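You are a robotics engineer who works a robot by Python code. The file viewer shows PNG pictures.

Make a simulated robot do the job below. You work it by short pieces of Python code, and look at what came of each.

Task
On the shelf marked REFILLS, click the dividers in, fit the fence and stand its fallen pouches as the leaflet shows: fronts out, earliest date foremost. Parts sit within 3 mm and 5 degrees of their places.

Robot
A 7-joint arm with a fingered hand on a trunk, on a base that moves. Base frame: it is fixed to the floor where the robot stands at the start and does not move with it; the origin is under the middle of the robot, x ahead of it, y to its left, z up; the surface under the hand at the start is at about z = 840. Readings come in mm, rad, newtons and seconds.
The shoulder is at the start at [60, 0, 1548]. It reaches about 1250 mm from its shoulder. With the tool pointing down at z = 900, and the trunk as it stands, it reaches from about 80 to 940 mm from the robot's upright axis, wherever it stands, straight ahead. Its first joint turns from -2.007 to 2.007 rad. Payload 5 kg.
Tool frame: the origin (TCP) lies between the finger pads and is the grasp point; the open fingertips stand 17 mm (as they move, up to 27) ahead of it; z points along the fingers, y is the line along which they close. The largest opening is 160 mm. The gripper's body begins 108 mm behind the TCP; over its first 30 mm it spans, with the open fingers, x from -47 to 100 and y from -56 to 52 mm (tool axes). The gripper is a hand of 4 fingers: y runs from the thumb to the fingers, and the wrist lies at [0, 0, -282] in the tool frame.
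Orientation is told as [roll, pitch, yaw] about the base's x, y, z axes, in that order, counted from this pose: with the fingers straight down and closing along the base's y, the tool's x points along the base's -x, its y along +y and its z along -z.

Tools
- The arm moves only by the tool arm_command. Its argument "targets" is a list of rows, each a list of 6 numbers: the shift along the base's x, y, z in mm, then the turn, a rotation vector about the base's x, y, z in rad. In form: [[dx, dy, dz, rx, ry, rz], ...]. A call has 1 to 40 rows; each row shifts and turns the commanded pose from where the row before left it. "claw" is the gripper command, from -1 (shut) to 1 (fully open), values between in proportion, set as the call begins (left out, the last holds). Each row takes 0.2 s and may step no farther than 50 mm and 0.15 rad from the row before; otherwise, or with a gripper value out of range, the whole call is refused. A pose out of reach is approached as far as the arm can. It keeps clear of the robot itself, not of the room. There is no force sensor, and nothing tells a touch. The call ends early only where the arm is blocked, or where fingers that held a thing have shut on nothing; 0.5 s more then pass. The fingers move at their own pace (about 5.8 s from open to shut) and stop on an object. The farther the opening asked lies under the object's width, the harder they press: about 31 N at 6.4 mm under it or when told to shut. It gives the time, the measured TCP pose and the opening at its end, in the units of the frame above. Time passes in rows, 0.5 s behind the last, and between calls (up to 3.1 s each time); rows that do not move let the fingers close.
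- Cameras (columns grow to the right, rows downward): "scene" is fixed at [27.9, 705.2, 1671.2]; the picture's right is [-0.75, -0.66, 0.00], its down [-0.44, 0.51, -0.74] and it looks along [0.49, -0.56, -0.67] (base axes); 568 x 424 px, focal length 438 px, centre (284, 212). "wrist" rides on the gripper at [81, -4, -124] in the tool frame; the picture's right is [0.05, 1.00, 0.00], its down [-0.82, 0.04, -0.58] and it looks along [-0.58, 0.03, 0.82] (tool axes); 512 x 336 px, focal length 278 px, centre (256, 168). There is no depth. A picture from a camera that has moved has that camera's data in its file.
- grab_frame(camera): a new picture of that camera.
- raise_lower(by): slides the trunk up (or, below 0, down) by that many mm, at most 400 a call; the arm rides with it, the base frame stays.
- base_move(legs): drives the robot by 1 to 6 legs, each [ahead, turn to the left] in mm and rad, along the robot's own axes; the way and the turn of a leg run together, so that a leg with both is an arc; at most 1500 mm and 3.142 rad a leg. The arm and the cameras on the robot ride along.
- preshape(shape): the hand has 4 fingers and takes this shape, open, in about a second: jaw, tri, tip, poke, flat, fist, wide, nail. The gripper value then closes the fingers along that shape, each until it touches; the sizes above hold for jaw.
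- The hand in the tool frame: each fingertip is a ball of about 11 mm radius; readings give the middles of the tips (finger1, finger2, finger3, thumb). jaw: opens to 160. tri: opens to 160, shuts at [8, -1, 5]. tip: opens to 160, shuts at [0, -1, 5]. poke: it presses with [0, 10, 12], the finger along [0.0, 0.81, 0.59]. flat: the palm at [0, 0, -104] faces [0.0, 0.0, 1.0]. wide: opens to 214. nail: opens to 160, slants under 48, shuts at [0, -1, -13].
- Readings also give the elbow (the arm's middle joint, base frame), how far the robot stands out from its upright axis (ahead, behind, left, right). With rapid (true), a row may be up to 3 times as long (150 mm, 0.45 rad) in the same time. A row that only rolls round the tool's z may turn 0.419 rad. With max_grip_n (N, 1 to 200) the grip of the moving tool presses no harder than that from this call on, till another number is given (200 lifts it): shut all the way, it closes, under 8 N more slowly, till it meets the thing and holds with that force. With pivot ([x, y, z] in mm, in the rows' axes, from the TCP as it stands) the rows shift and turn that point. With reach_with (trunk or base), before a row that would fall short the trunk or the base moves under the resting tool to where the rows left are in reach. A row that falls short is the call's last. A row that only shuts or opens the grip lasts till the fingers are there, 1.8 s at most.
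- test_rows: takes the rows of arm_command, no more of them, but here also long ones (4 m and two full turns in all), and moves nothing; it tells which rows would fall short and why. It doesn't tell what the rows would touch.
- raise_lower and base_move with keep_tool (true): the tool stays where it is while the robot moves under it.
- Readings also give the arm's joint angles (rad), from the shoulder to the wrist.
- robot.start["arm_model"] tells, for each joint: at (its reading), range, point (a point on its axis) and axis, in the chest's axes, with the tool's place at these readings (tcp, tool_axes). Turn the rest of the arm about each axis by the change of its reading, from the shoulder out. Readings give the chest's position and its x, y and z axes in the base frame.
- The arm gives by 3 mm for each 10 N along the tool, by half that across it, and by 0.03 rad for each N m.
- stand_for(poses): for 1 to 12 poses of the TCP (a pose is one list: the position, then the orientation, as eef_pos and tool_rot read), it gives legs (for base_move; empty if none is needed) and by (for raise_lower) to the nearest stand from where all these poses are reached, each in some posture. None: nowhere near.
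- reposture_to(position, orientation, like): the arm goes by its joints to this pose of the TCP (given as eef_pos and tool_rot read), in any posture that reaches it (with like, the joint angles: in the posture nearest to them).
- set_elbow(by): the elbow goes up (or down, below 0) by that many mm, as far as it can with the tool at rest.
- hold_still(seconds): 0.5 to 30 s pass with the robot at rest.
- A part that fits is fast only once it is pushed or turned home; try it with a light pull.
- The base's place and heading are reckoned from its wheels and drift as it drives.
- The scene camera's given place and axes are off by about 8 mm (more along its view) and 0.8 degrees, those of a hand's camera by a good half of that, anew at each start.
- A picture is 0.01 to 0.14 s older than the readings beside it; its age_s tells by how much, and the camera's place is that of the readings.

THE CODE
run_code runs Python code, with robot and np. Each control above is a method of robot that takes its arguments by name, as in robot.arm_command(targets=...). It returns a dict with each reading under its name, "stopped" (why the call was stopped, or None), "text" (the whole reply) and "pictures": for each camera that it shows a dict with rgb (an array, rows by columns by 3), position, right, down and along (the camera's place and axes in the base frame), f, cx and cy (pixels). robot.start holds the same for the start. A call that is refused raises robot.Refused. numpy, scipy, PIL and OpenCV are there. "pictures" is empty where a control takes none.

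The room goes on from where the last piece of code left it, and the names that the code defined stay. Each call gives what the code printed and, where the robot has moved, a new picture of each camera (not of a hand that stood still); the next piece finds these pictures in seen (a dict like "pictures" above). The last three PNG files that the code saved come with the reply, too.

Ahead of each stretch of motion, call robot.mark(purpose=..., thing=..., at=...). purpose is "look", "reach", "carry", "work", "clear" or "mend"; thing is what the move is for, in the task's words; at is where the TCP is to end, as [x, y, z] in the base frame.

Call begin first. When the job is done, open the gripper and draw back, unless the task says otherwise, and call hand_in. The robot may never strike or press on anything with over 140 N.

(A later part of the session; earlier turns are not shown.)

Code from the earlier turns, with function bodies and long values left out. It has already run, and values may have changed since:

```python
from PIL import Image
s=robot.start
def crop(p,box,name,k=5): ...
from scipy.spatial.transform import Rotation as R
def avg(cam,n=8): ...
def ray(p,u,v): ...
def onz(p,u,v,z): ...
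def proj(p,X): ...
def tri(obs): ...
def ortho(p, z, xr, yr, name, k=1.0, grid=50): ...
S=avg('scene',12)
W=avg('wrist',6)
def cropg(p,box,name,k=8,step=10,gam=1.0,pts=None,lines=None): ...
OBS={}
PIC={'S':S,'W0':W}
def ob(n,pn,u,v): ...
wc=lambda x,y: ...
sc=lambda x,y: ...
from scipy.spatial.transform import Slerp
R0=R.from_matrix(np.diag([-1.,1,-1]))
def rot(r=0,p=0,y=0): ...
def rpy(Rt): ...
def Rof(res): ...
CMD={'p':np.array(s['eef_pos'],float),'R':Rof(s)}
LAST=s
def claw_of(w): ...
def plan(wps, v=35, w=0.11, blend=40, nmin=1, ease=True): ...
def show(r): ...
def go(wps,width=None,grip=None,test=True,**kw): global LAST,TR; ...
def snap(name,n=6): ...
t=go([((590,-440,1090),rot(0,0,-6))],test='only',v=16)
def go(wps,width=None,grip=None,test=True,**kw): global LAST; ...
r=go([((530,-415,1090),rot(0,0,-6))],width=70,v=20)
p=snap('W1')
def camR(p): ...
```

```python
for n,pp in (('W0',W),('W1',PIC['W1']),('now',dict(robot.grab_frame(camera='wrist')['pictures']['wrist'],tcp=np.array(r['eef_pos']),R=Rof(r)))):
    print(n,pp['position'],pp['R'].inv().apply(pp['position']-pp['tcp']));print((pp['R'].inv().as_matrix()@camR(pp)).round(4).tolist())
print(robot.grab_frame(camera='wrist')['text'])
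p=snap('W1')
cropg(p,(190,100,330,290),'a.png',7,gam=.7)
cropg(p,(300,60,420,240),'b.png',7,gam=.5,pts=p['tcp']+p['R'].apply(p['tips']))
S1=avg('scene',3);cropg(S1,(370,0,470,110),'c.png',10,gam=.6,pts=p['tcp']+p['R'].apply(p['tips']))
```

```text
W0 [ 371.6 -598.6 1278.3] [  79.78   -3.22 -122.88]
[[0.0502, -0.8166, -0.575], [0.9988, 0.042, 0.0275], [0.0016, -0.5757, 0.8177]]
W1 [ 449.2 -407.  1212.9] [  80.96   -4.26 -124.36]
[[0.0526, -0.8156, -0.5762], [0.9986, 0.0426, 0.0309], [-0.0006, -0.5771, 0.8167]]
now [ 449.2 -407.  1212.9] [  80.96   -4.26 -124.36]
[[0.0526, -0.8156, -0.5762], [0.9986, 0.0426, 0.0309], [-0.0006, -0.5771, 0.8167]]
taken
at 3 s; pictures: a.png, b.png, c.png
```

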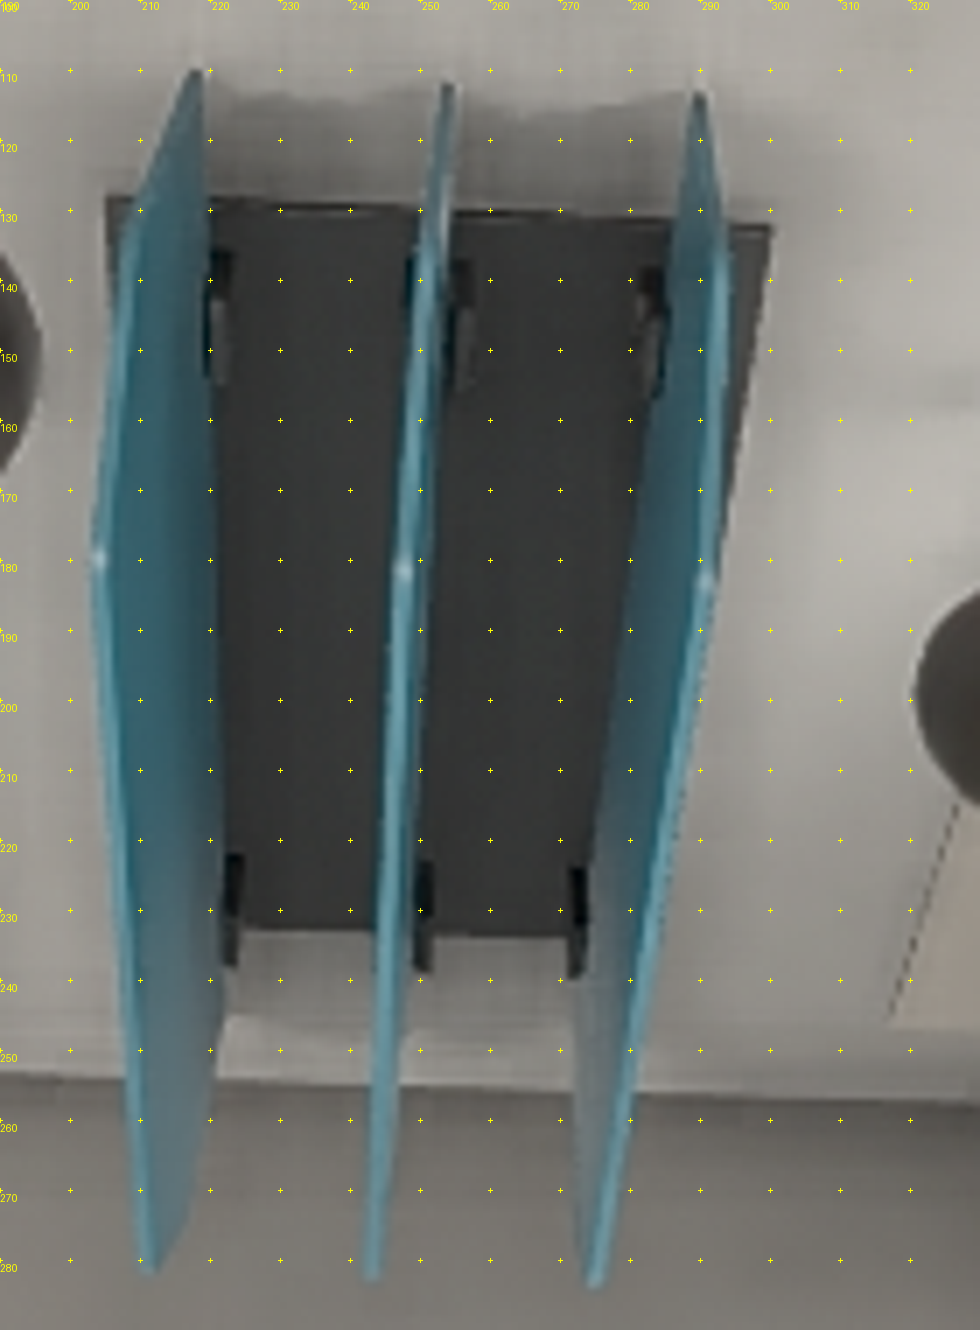

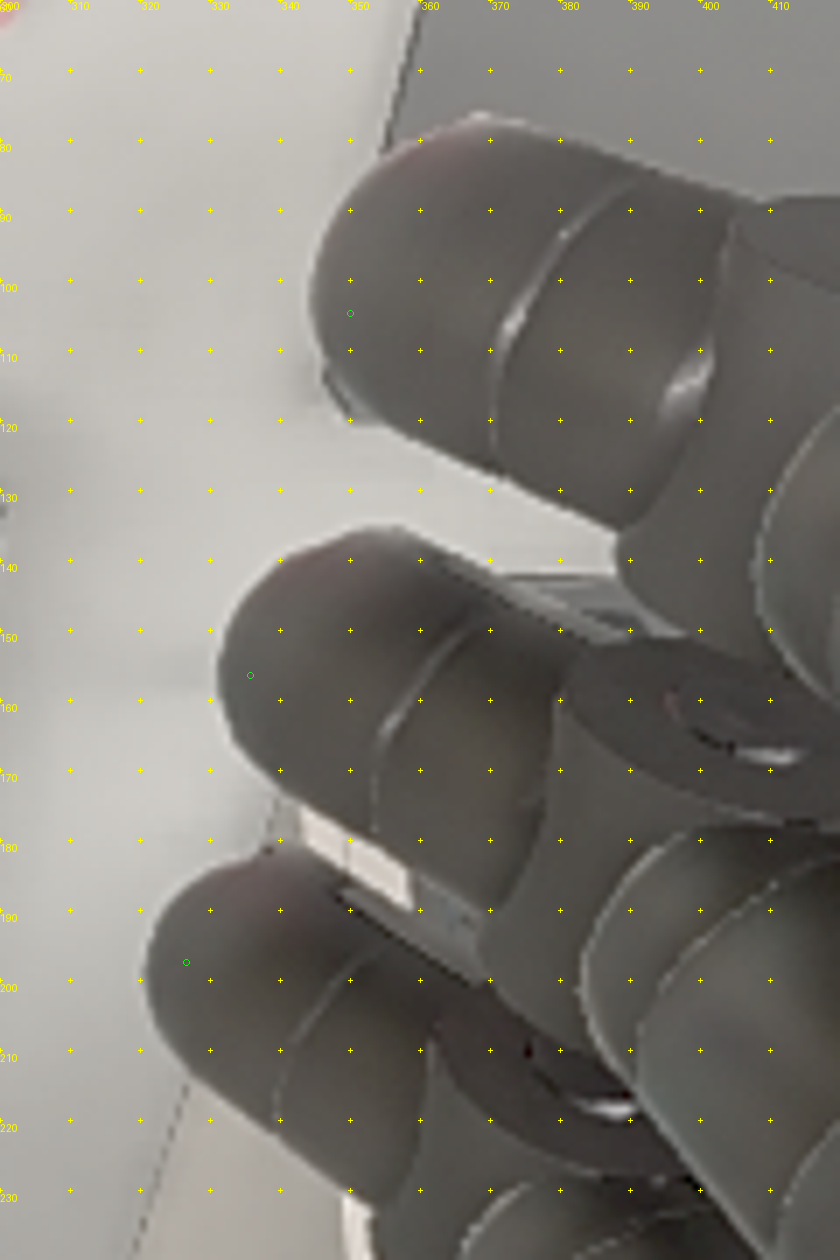

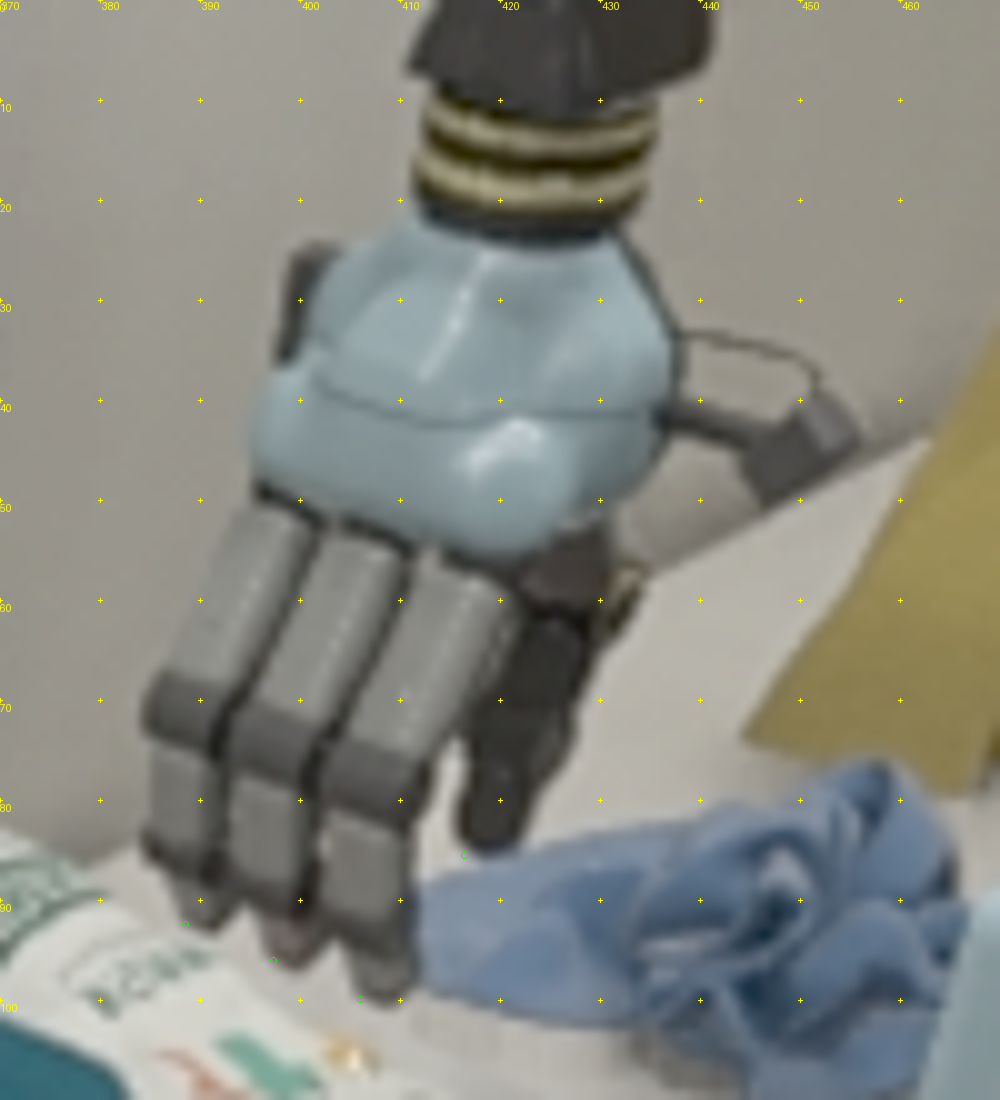

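```python
from scipy.optimize import least_squares
from scipy.ndimage import map_coordinates, gaussian_filter
wc=lambda x,y:(190+x/7,100+y/7)
for n,a in {'dA_fb':(699,91),'dB_fb':(448,83),'dC_fb':(195,69),'dA_fm':(721,258),'dB_fm':(428,244),'dC_fm':(130,228),'dA_ft':(706,580),'dB_ft':(403,570),'dC_ft':(99,559),'dA_rt':(595,1289),'dB_rt':(372,1282),'dC_rt':(149,1275),'rack_fl':(774,227),'rack_fr':(105,198)}.items(): ob(n,'W1',*wc(*a))
ob('rack_fr','W0',270+290/8,125+200/8); ob('rack_fl','S',300+617/11,70+878/11)
TIPS=[] # (pic, idx, u,v) silhouette points
def sil(pn,idx,c,rad,a0,a1,n=9,rng=5):
    p=PIC[pn];g=gaussian_filter(p['rgb'].astype(float).mean(2),.6);out=[]
    for a in np.radians(np.linspace(a0,a1,n)):
        rr=np.arange(rad-rng,rad+rng,.1);u=c[0]+rr*np.cos(a);v=c[1]+rr*np.sin(a)
        f=map_coordinates(g,[v-.5,u-.5],order=3);d=np.gradient(f);i=d.argmax()
        if d[i]>.8: TIPS.append((pn,idx,u[i],v[i]));out.append(round(rr[i],1))
    print(pn,idx,out)
sil('W1',0,(368,101),24,160,250);sil('W1',1,(351,156),20,130,250);sil('W1',2,(339,200),18,130,250);sil('W1',3,(174,150),21,-60,40)
cropg(W,(380,70,512,230),'a.png',6,gam=.5)
cropg(W,(0,110,130,230),'b.png',6,gam=.5)
cropg(PIC['W1'],(100,110,210,220),'c.png',7,gam=.5)
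```

```text
W1 0 [np.float64(23.7), np.float64(24.0), np.float64(23.6), np.float64(22.8), np.float64(22.6), np.float64(22.4), np.float64(22.4), np.float64(25.3), np.float64(21.8)]
W1 1 [np.float64(19.7), np.float64(19.9), np.float64(19.9), np.float64(20.0), np.float64(19.4), np.float64(19.5), np.float64(19.1), np.float64(19.2), np.float64(18.9)]
W1 2 [np.float64(17.8), np.float64(17.6), np.float64(18.0), np.float64(18.1), np.float64(18.3), np.float64(18.5), np.float64(18.3), np.float64(18.0), np.float64(17.7)]
W1 3 [np.float64(21.5), np.float64(21.2), np.float64(21.1), np.float64(21.2), np.float64(21.4), np.float64(21.9), np.float64(21.8), np.float64(22.5), np.float64(23.3)]
at 3 s; pictures: a.png, b.png, c.png
```

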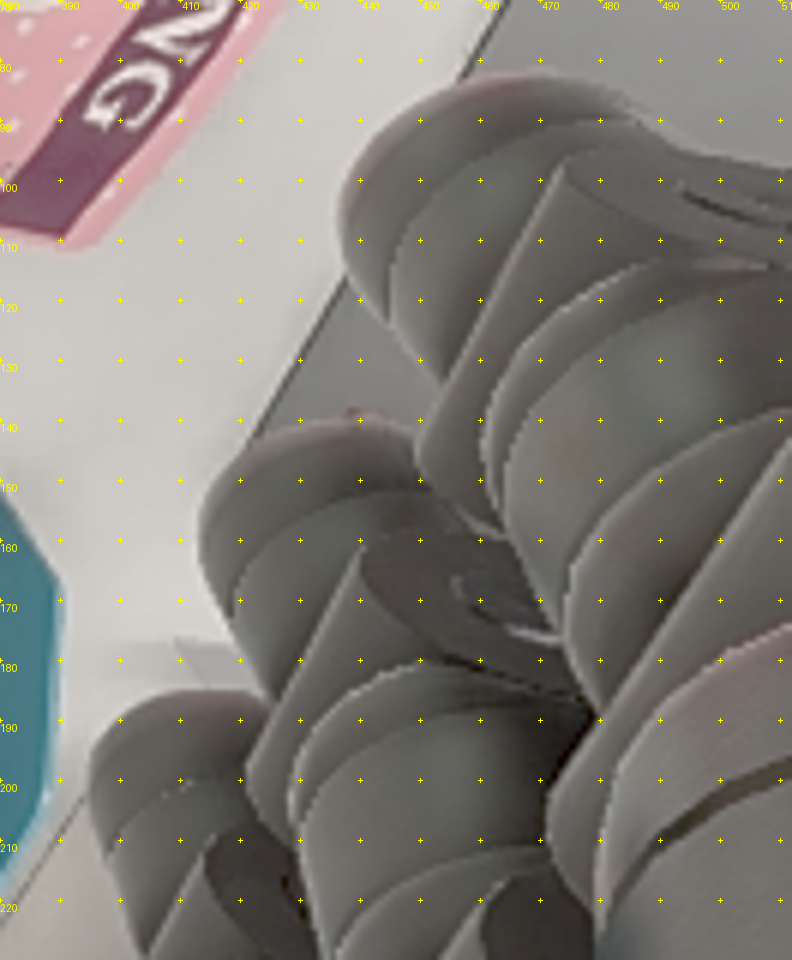

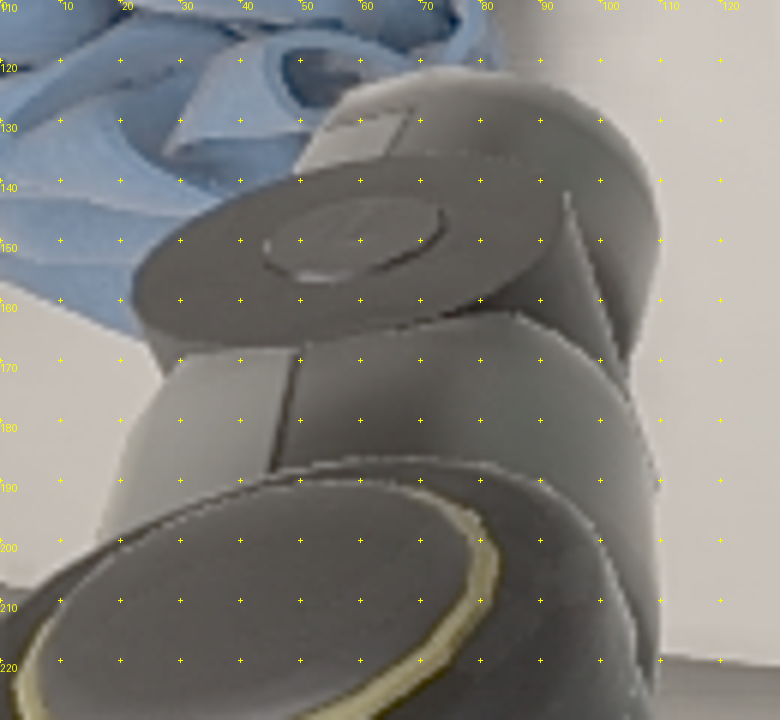

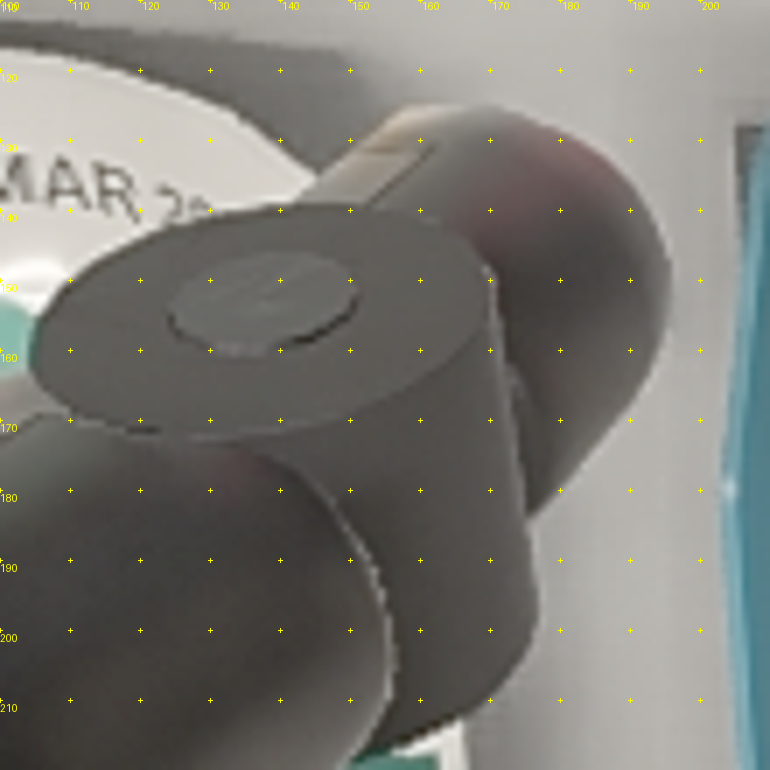

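```python
for idx,pts in {0:[(338,215),(350,170),(385,128),(430,95),(345,265)],1:[(198,535),(212,485),(245,450),(205,585)],2:[(89,770),(103,730),(140,703),(190,689),(95,820)]}.items():
    for x,y in pts: TIPS.append(('W0',idx,380+x/6,70+y/6))
for x,y in [(660,220),(645,165),(605,118),(550,86),(655,265)]: TIPS.append(('W0',3,x/6,110+y/6))
# nominal mount
MT=np.array([80.7,-4.0,-123.9]);MR=R.from_matrix([[0.0514,-0.8161,-0.5756],[0.9987,0.0423,0.0292],[0.0005,-0.5764,0.8172]])
def toolpose(p):
    Rt=R.from_matrix(camR(p))*MR.inv(); return np.array(p['position'])-Rt.apply(MT),Rt
STIP=[('W1',0,408.5,97.0),('W1',1,399.3,93.5),('W1',2,390.3,89.8),('W1',3,419,82)]
CAL=np.zeros(14);CAL[12]=11;CAL[13]=12
def fix(p,c=None):
    c=CAL if c is None else c
    if p.get('fixed'): return p
    q=dict(p);q['fixed']=True
    if p['f']>400:
        M=R.from_rotvec(c[9:12]).as_matrix()@camR(p);q['position']=p['position']+c[6:9]
    else:
        t,Rt=toolpose(p);q['position']=t+Rt.apply(MT+c[0:3]);M=(Rt*R.from_rotvec(c[3:6])*MR).as_matrix();q['tcp']=t;q['R']=Rt
    q['right'],q['down'],q['along']=M.T
    return q
PT={}
def BA(verbose=True):
    global CAL
    names=[n for n in OBS if len(OBS[n])>=2]
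    X0=np.array([tri([(fix(PIC[k]),*v) for k,v in OBS[n].items()])[0] for n in names])
    used=sorted({k for n in names for k in OBS[n]}|{t[0] for t in TIPS}|{t[0] for t in STIP})
    def f(x):
        c=x[:14];X=x[14:].reshape(-1,3);F={k:fix(PIC[k],c) for k in used};res=[]
        for n,P in zip(names,X):
            for k,v in OBS[n].items(): res+=list((proj(F[k],P)-v)/.5)
        for k,i,u,v in TIPS:
            p=F[k];o,d=ray(p,u,v);C=p['tcp']+p['R'].apply(p['tips'][i])
            res.append((np.linalg.norm(np.cross(C-o,d))-c[13 if i==3 else 12])/1.2)
        for k,i,u,v in STIP:
            p=F[k];C=p['tcp']+p['R'].apply(p['tips'][i]);res+=list((proj(F['S'],C)-[u,v])/.8)
        res+=list(c[:3]/4.5)+list(c[3:6]/.008)+list(c[6:9]/9)+list(c[9:12]/.014)+[(c[12]-11)/.7,(c[13]-12)/1]
        return np.array(res)
    o=least_squares(f,np.r_[CAL,X0.ravel()],loss='soft_l1',x_scale='jac')
    CAL=o.x[:14]
    sd=np.sqrt(np.diag(np.linalg.inv(o.jac.T@o.jac)))
    print('cost',o.cost,len(o.fun));print('wrist',CAL[:3],np.degrees(CAL[3:6]),'sd',sd[:3],np.degrees(sd[3:6]));print('scene',CAL[6:9],np.degrees(CAL[9:12]),CAL[12:])
    for j,(n,P) in enumerate(zip(names,o.x[14:].reshape(-1,3))):
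        PT[n]=P
        if verbose: print(n,P,'sd',sd[14+3*j:17+3*j].round(1),{k:(proj(fix(PIC[k]),P)-v).round(1).tolist() for k,v in OBS[n].items()})
BA()
print(toolpose(PIC['W1'])[0],np.degrees(rpy(toolpose(PIC['W1'])[1])),toolpose(W)[0],np.degrees(rpy(toolpose(W)[1])))
```

```text
cost 15.78564563408177 157
wrist [-5.21 -6.3   7.68] [-0.37  0.08 -0.24] sd [0.79 0.97 1.08] [0.28 0.28 0.17]
scene [-11.66   7.39   5.76] [ 0.67 -0.47  0.19] [10.53 11.66]
dA_fb [ 617.48 -374.26  843.68] sd [1.7 1.5 2.4] {'S': [0.0, -0.0], 'W0': [0.0, -0.1], 'W1': [0.0, 0.1]}
dB_fb [ 612.78 -424.26  843.68] sd [1.7 1.6 2.4] {'S': [-0.2, -0.1], 'W0': [0.0, 0.0], 'W1': [-0.1, -0.1]}
dC_fb [ 607.19 -474.06  843.17] sd [1.7 1.7 2.3] {'S': [-0.2, -0.2], 'W0': [-0.1, 0.2], 'W1': [0.0, -0.3]}
dA_fm [ 616.22 -377.8   914.49] sd [1.5 1.2 2.2] {'S': [0.3, 0.4], 'W0': [0.1, -0.0], 'W1': [-0.1, 0.2]}
dB_fm [ 610.75 -427.36  914.76] sd [1.5 1.3 2.1] {'S': [0.1, 0.5], 'W0': [0.2, -0.0], 'W1': [-0.2, 0.2]}
dC_fm [ 605.44 -477.11  914.81] sd [1.5 1.4 2. ] {'S': [-0.0, 0.3], 'W0': [0.2, -0.5], 'W1': [-0.2, 0.5]}
dA_ft [ 655.82 -383.54  952.1 ] sd [1.6 1.1 2.1] {'S': [0.2, 0.8], 'W0': [0.1, -0.1], 'W1': [-0.1, 0.2]}
dB_ft [ 650.34 -433.33  952.7 ] sd [1.5 1.2 1.9] {'S': [0.2, 0.3], 'W0': [0.0, 0.0], 'W1': [-0.0, 0.1]}
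dC_ft [ 645.76 -482.93  952.13] sd [1.4 1.3 1.8] {'S': [0.1, 0.0], 'W0': [-0.0, -0.0], 'W1': [0.0, 0.0]}
dA_rt [ 855.76 -404.5   953.11] sd [2.6 1.5 2.6] {'S': [-0.2, -0.3], 'W0': [0.1, 0.2], 'W1': [-0.1, -0.4]}
dB_rt [ 850.23 -454.31  953.4 ] sd [2.6 1.6 2.6] {'S': [-0.2, -0.3], 'W0': [0.1, 0.1], 'W1': [-0.1, -0.2]}
dC_rt [ 846.08 -503.92  952.85] sd [2.5 1.7 2.6] {'S': [-0.2, -0.2], 'W0': [0.1, -0.1], 'W1': [-0.1, -0.0]}
rack_fl [ 649.03 -358.01  843.19] sd [1.9 1.5 2.8] {'W1': [0.0, 0.0], 'S': [0.1, 0.0]}
rack_fr [ 635.35 -496.79  841.02] sd [2.  1.8 3. ] {'W1': [0.0, -0.4], 'W0': [-0.1, 0.5]}
[ 530.03 -412.19 1089.13] [-0.22 -0.1  -6.17] [ 452.33 -594.56 1154.42] [-0.01 -0.01  0.05]
at 3 s; pictures: none, as the robot has not moved
```

```python
r=go([((735,-391,1010),None),((747,-392,978),None)],width=16,v=22)
print(r['fingertips'])
p=snap('W2');F=fix(p);print(F['tcp'],np.degrees(rpy(F['R'])))
cropg(F,(0,0,512,336),'a.png',3,step=20,gam=.6,pts=list(PT.values())+list(F['tcp']+F['R'].apply(p['tips'])))
S1=fix(avg('scene',3));cropg(S1,(290,20,420,160),'c.png',8,gam=.6,pts=F['tcp']+F['R'].apply(p['tips']))
```

```text
t 6.1 pos [748.2, -389.8, 978.2] rpy [-0.17 -0.06 -6.25] w 17.2 stop None
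   cmd [ 747. -392.  978.] [ 0.  0. -6.] q [0.73, 1.389, 0.38, 1.196, -0.63, 0.672, -1.602] elbow [442.7, -321.9, 1599.4] chest [-0.1, -0.6, 1548.8]
[[30.0, 19.0, 5.8], [0.5, 19.0, 5.9], [-29.9, 18.7, 6.4], [-0.4, -20.2, 4.0]]
[ 747.05 -390.16  977.75] [-0.24  0.03 -6.13]
at 6 s; pictures: scene, wrist, a.png, c.png
```

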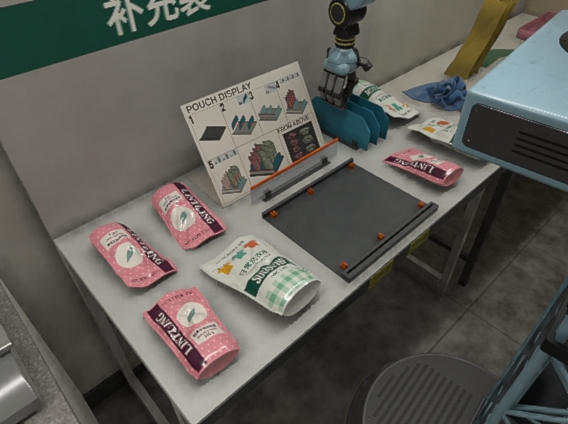

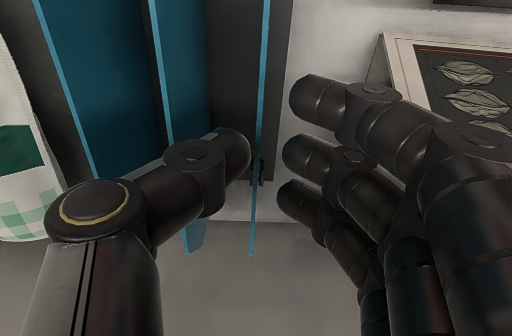

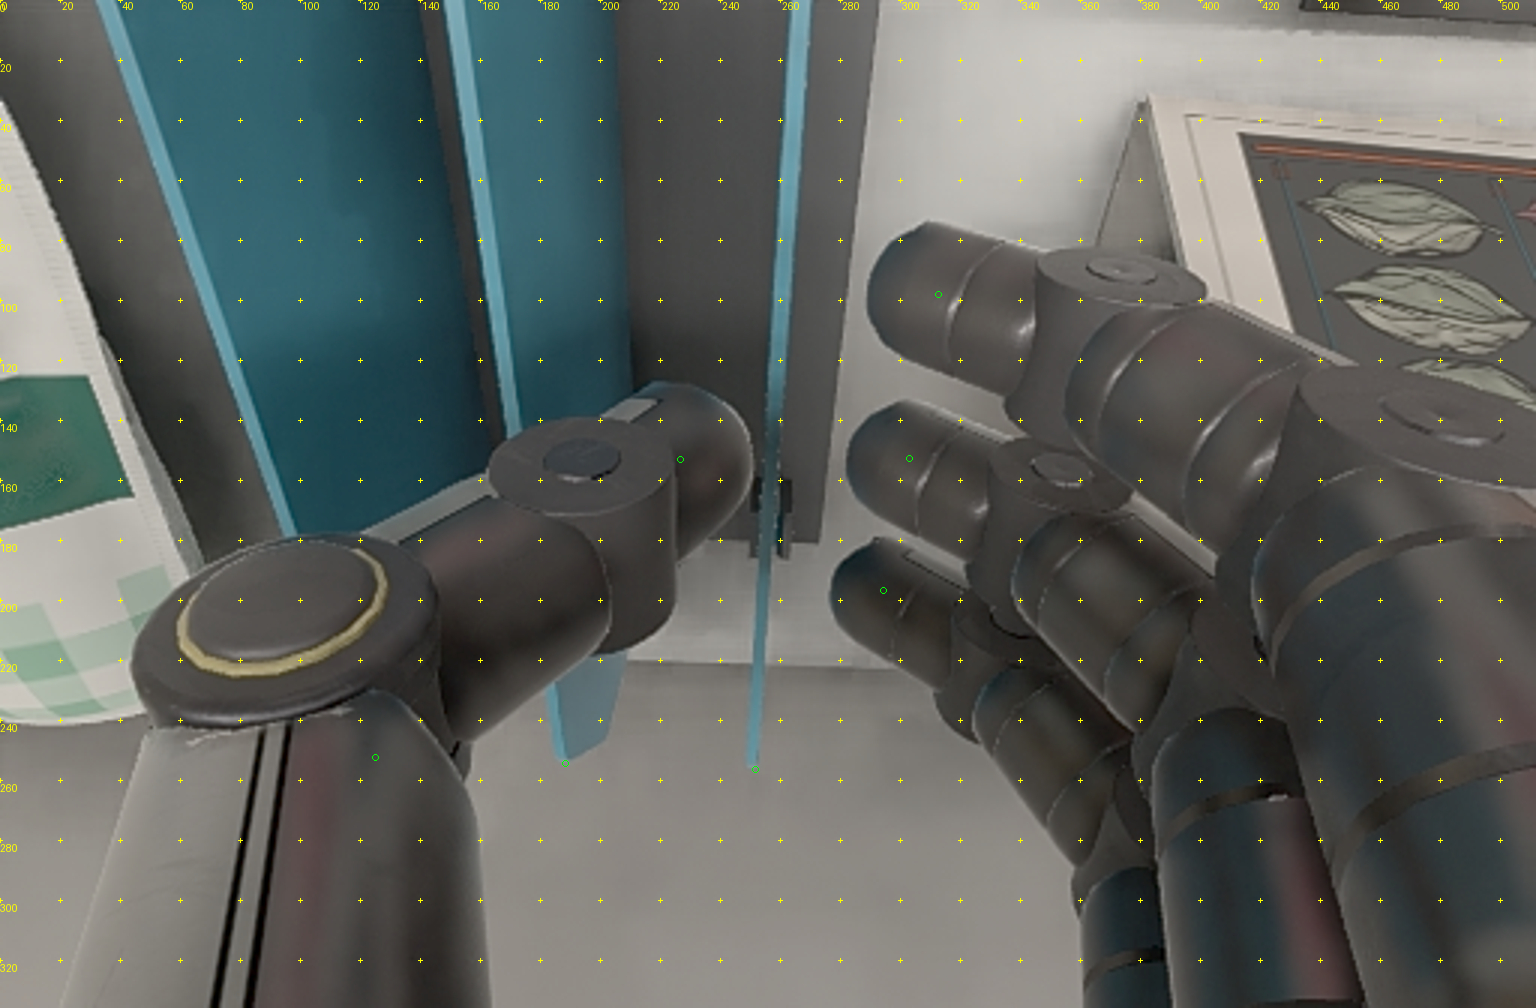

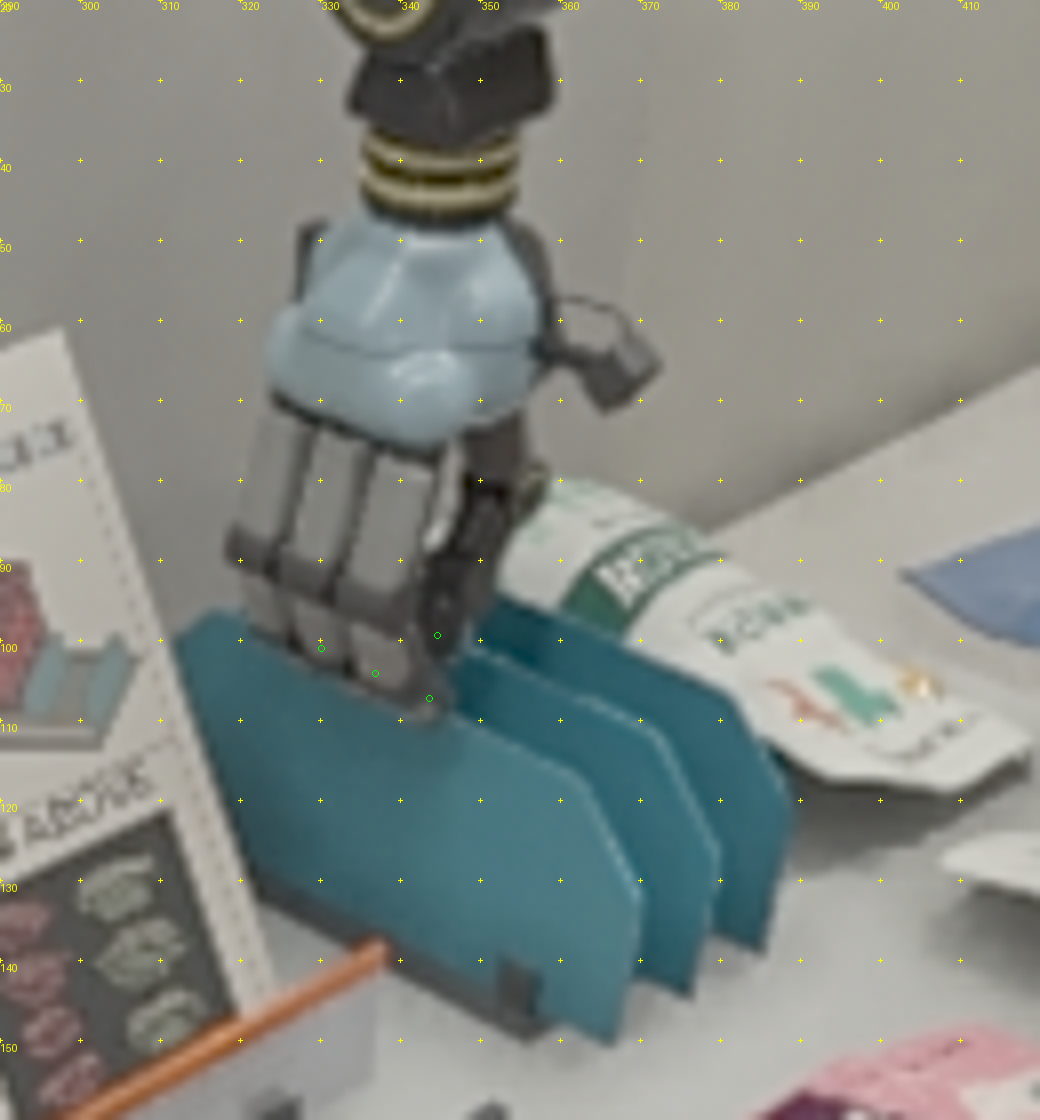

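```python
def intool(F,u,v,ax,val):
    o,d=ray(F,u,v);o=F['R'].inv().apply(o-F['tcp']);d=F['R'].inv().apply(d);return o+d*(val-o[ax])/d[ax]
for pn,L in {'W2':[('th d',581,458,12.5),('th d out',490,470,12.5),('th m',283,605,15),('th m out',133,650,14),('f d',1120,268,41.5),('f d out',1207,288,41.5),('f m',1440,418,43),('f m in',1298,385,43)],
 'W1':[('th d',412,460,12.5),('th d out',313,478,12.5),('th m',100,645,15),('f d',1303,292,41.5),('f d out',1397,312,41.5)],
 'W0':[('th d',177,448,12.5),('th d out',66,476,12.5),('th m',128,645,15)]}.items():
    F=fix(PIC[pn]);print(pn,PIC[pn]['tips'][[0,3]].tolist())
    for n,x,y,val in L: print('  ',n,intool(F,x/3,y/3,0,val))
F=fix(PIC['W2'])
for x,y in ((799,0),(775,400),(752,765)): print(onz(F,x/3,y/3,953),F['R'].inv().apply(onz(F,x/3,y/3,953)-F['tcp']))
ob('dA_rt','W2',752/3,767/3);ob('dB_rt','W2',562/3,762/3)
sil('W2',0,(312,98),23,130,240);sil('W2',1,(302,153),20,130,250);sil('W2',2,(294,197),18,130,250);sil('W2',3,(228,152),22,-60,40,rng=2.5)
BA(False)
cropg(F,(400,30,512,130),'a.png',10,step=0,gam=.7)
```

```text
W2 [[30.0, 19.0, 5.8], [-0.4, -20.2, 4.0]]
   th d [ 12.5  -32.3  -17.31]
   th d out [ 12.5  -43.79 -21.31]
   th m [ 15.   -56.46 -51.79]
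   th m out [ 14.   -68.24 -57.81]
   f d [ 41.5   37.11 -12.32]
   f d out [ 41.5   45.85 -18.08]
   f m [ 43.    50.72 -52.61]
   f m in [ 43.    40.83 -47.34]
W1 [[29.8, 45.0, 5.6], [-0.2, -47.8, 4.6]]
   th d [ 12.5  -54.72 -19.68]
   th d out [ 12.5  -65.65 -24.99]
   th m [ 15.   -70.67 -58.26]
   f d [ 41.5   58.08 -17.7 ]
   f d out [ 41.5   66.64 -22.94]
W0 [[29.8, 90.5, 7.2], [-0.3, -91.9, 4.3]]
   th d [ 12.5  -86.17 -19.23]
   th d out [ 12.5  -95.66 -26.88]
   th m [ 15.   -68.14 -58.13]
[ 681.01 -387.61  953.  ] [65.93 -4.42 24.8 ]
[ 745.96 -394.12  953.  ] [ 0.65 -3.96 24.76]
[ 854.16 -405.27  953.  ] [-108.12   -3.48   24.71]
W2 0 [np.float64(23.7), np.float64(23.7), np.float64(23.7), np.float64(23.3), np.float64(23.0), np.float64(22.8), np.float64(22.6), np.float64(22.9), np.float64(22.8)]
W2 1 [np.float64(20.8), np.float64(20.9), np.float64(20.5), np.float64(20.0), np.float64(19.7), np.float64(19.4), np.float64(18.7), np.float64(18.6), np.float64(18.4)]
W2 2 [np.float64(18.5), np.float64(18.4), np.float64(17.9), np.float64(17.7), np.float64(17.2), np.float64(17.0), np.float64(16.5), np.float64(16.1), np.float64(16.1)]
W2 3 [np.float64(21.1), np.float64(21.2), np.float64(21.3), np.float64(21.4), np.float64(21.7), np.float64(22.4), np.float64(22.9), np.float64(23.4)]
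cost 18.086931462990492 196
wrist [-5.19 -5.79  7.8 ] [-0.29  0.17 -0.12] sd [0.54 0.73 0.76] [0.21 0.13 0.12]
scene [-9.62  8.55  7.48] [ 0.73 -0.39  0.1 ] [10.48 11.88]
at 6 s; pictures: a.png
```

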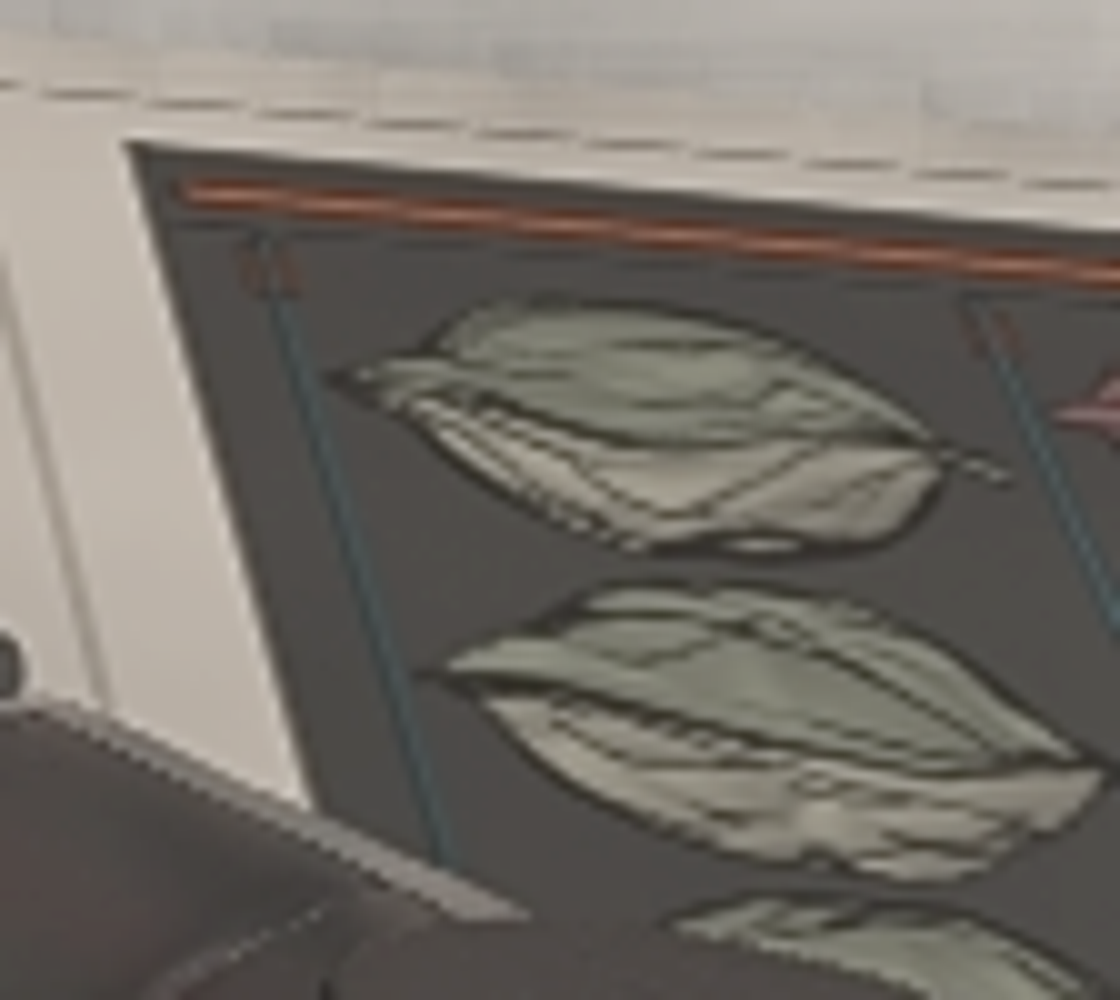

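```python
def grip(width=0,n=200,rows=1):
    global LAST
    r=robot.arm_command(targets=[[0]*6]*rows,claw=claw_of(width),max_grip_n=n);LAST=r;show(r);print(r['fingertips']);return r
r=go([((746.5,-394.2,938),None)],v=15)
r=grip(0)
p=snap('W3');F=fix(p);print(F['tcp'],np.degrees(rpy(F['R'])))
```

```text
t 7.5 pos [746.1, -392.5, 939.2] rpy [-0.17 -0.06 -6.25] w 17.2 stop None
   cmd [ 746.5 -394.2  938. ] [ 0.  0. -6.] q [0.731, 1.463, 0.387, 1.134, -0.661, 0.663, -1.6] elbow [446.8, -322.8, 1559.3] chest [0.2, -0.4, 1548.6]
t 9.2 pos [747.0, -392.4, 937.6] rpy [ 0.06 -0.06 -6.19] w 1.2 stop None
   cmd [ 746.5 -394.2  938. ] [ 0.  0. -6.] q [0.733, 1.463, 0.389, 1.134, -0.66, 0.663, -1.602] elbow [442.7, -322.9, 1559.6] chest [0.2, -0.5, 1548.6]
[[30.7, 9.5, 6.3], [0.3, 8.8, 6.2], [-30.4, 9.2, 6.2], [0.0, -10.7, 2.7]]
[ 745.54 -391.73  937.51] [ 0.09 -0.07 -6.11]
at 9 s; pictures: scene, wrist
```

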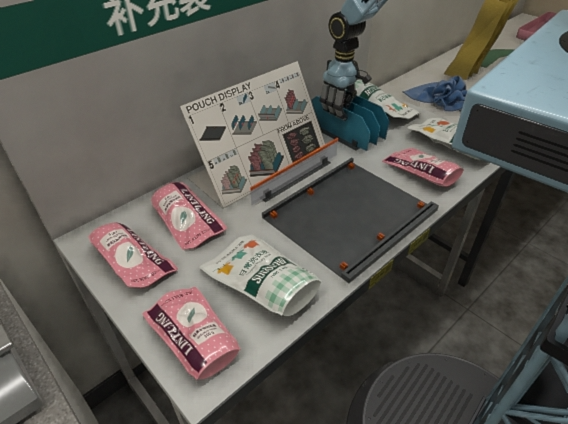

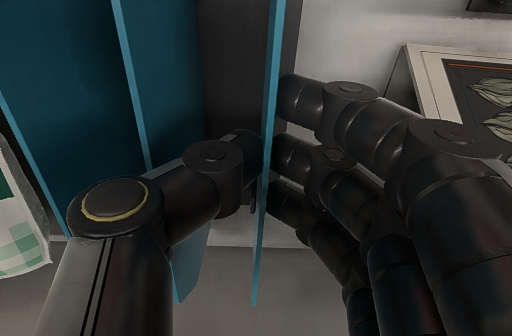

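```python
robot.mark(purpose='carry',thing='first divider',at=[512,58,945])
r=go([((746.5,-395,985),None),((720,-392,1040),None),((540,-340,1060),None),((390,-130,1060),None)],v=32,blend=50)
p=snap('W4');F=fix(p);print(F['tcp'],np.degrees(rpy(F['R'])),p['tips'])
cropg(F,(0,0,512,336),'a.png',3,step=20,gam=.6)
PIC['S4']=avg('scene',3);cropg(fix(PIC['S4']),(290,80,450,240),'c.png',7,gam=.6)
```

```text
t 13.5 pos [390.2, -128.8, 1059.8] rpy [-0.17  0.29 -6.19] w 1.3 stop None
   cmd [ 390. -130. 1060.] [ 0.  0. -6.] q [0.157, 0.979, -0.201, 2.442, -0.557, -0.309, -1.199] elbow [493.0, -75.2, 1792.7] chest [0.1, -0.4, 1548.6]
[ 391.18 -127.49 1061.18] [-0.17  0.29 -6.25] [[ 30.7   9.5   6.3]
 [  0.4  10.2   6.4]
 [-29.7   9.7   5.6]
 [ -0.5 -10.8   1.5]]
at 14 s; pictures: scene, wrist, a.png, c.png
```

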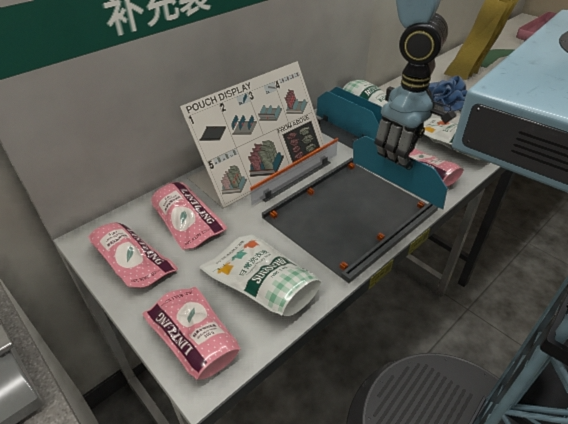

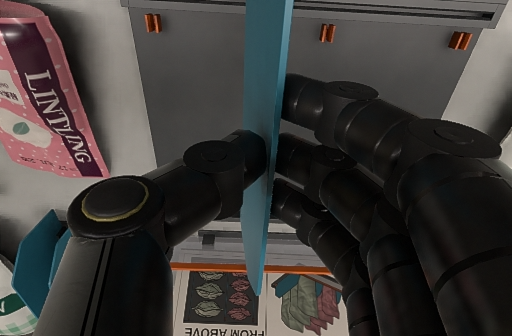

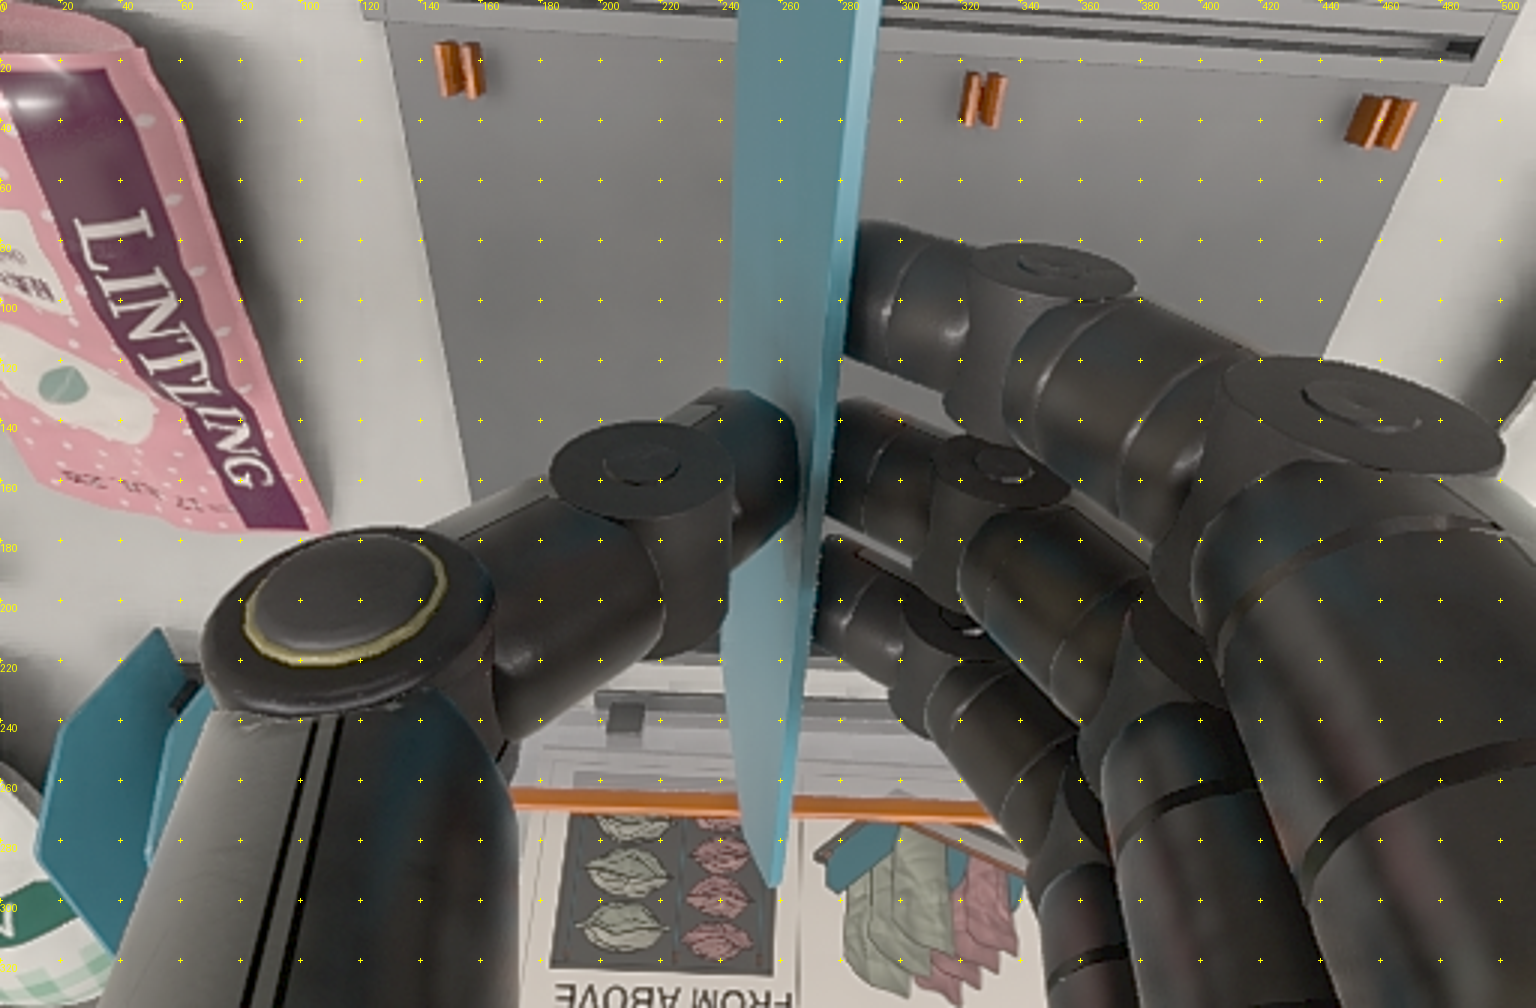

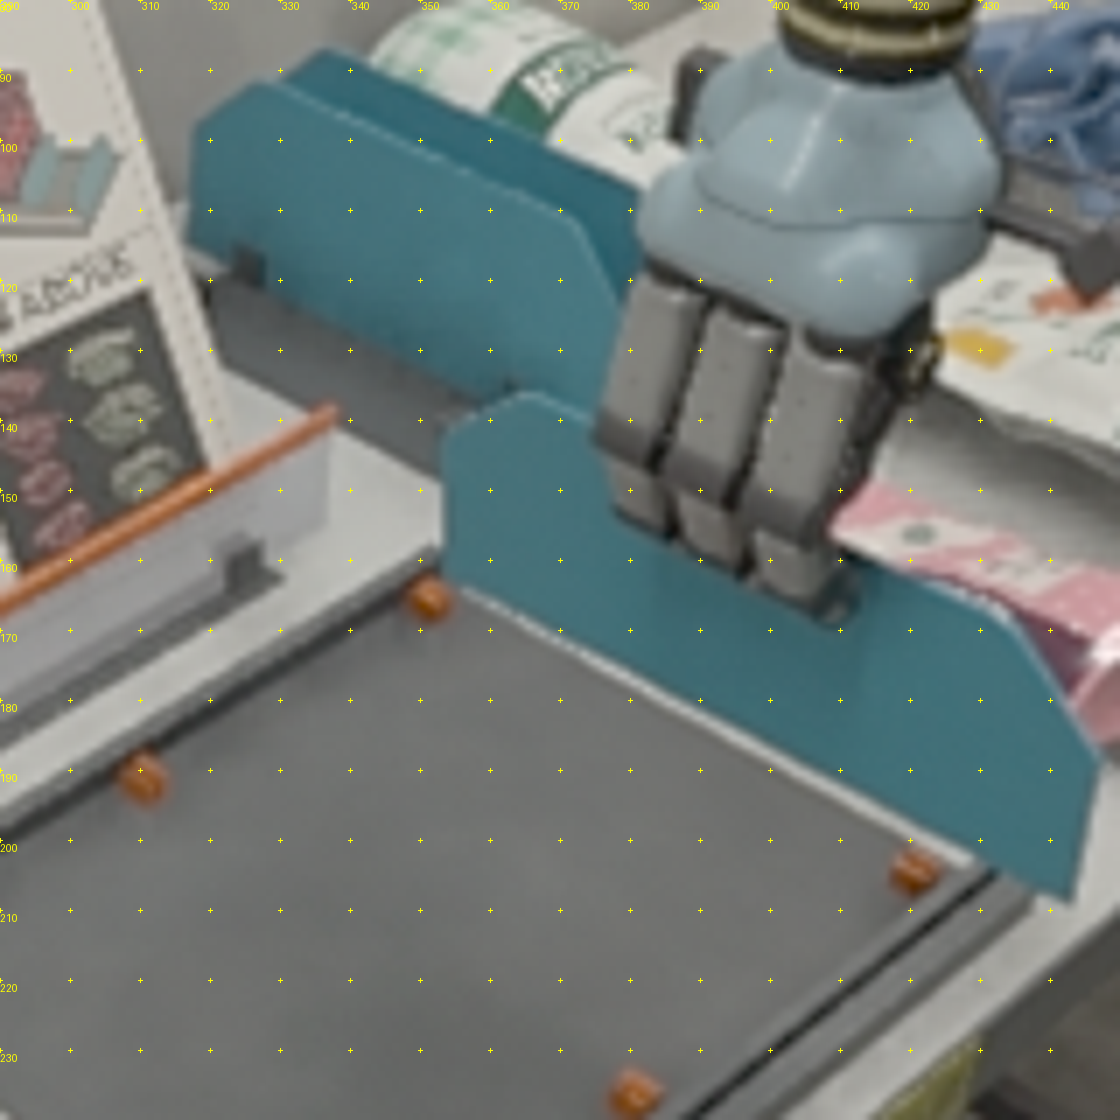

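```python
def multi(items,name,k=14,gam=.6,cols=3,**kw):
    ims=[]
    for p,box in items:
        cropg(p,box,'_t.jpg',k,gam=gam,step=5,**kw);ims.append(Image.open('_t.jpg').copy())
    w=max(i.width for i in ims);h=max(i.height for i in ims);n=len(ims)
    o=Image.new('RGB',(w*min(cols,n),h*((n+cols-1)//cols)))
    for j,i in enumerate(ims): o.paste(i,((j%cols)*w,(j//cols)*h))
    o.save(name)
F=fix(PIC['W4']);FS=fix(S)
multi([(F,(115,0,170,55)),(F,(300,0,355,55)),(F,(445,0,512,55)),(fix(PIC['W1']),(460,80,512,135))],'a.png',k=11,cols=2)
multi([(FS,(260,200,290,230)),(FS,(295,175,325,205)),(FS,(335,150,365,180)),(FS,(332,255,362,285)),(FS,(365,220,395,250)),(FS,(412,190,442,220))],'b.png',k=17)
```

```text
at 14 s; pictures: a.png, b.png
```

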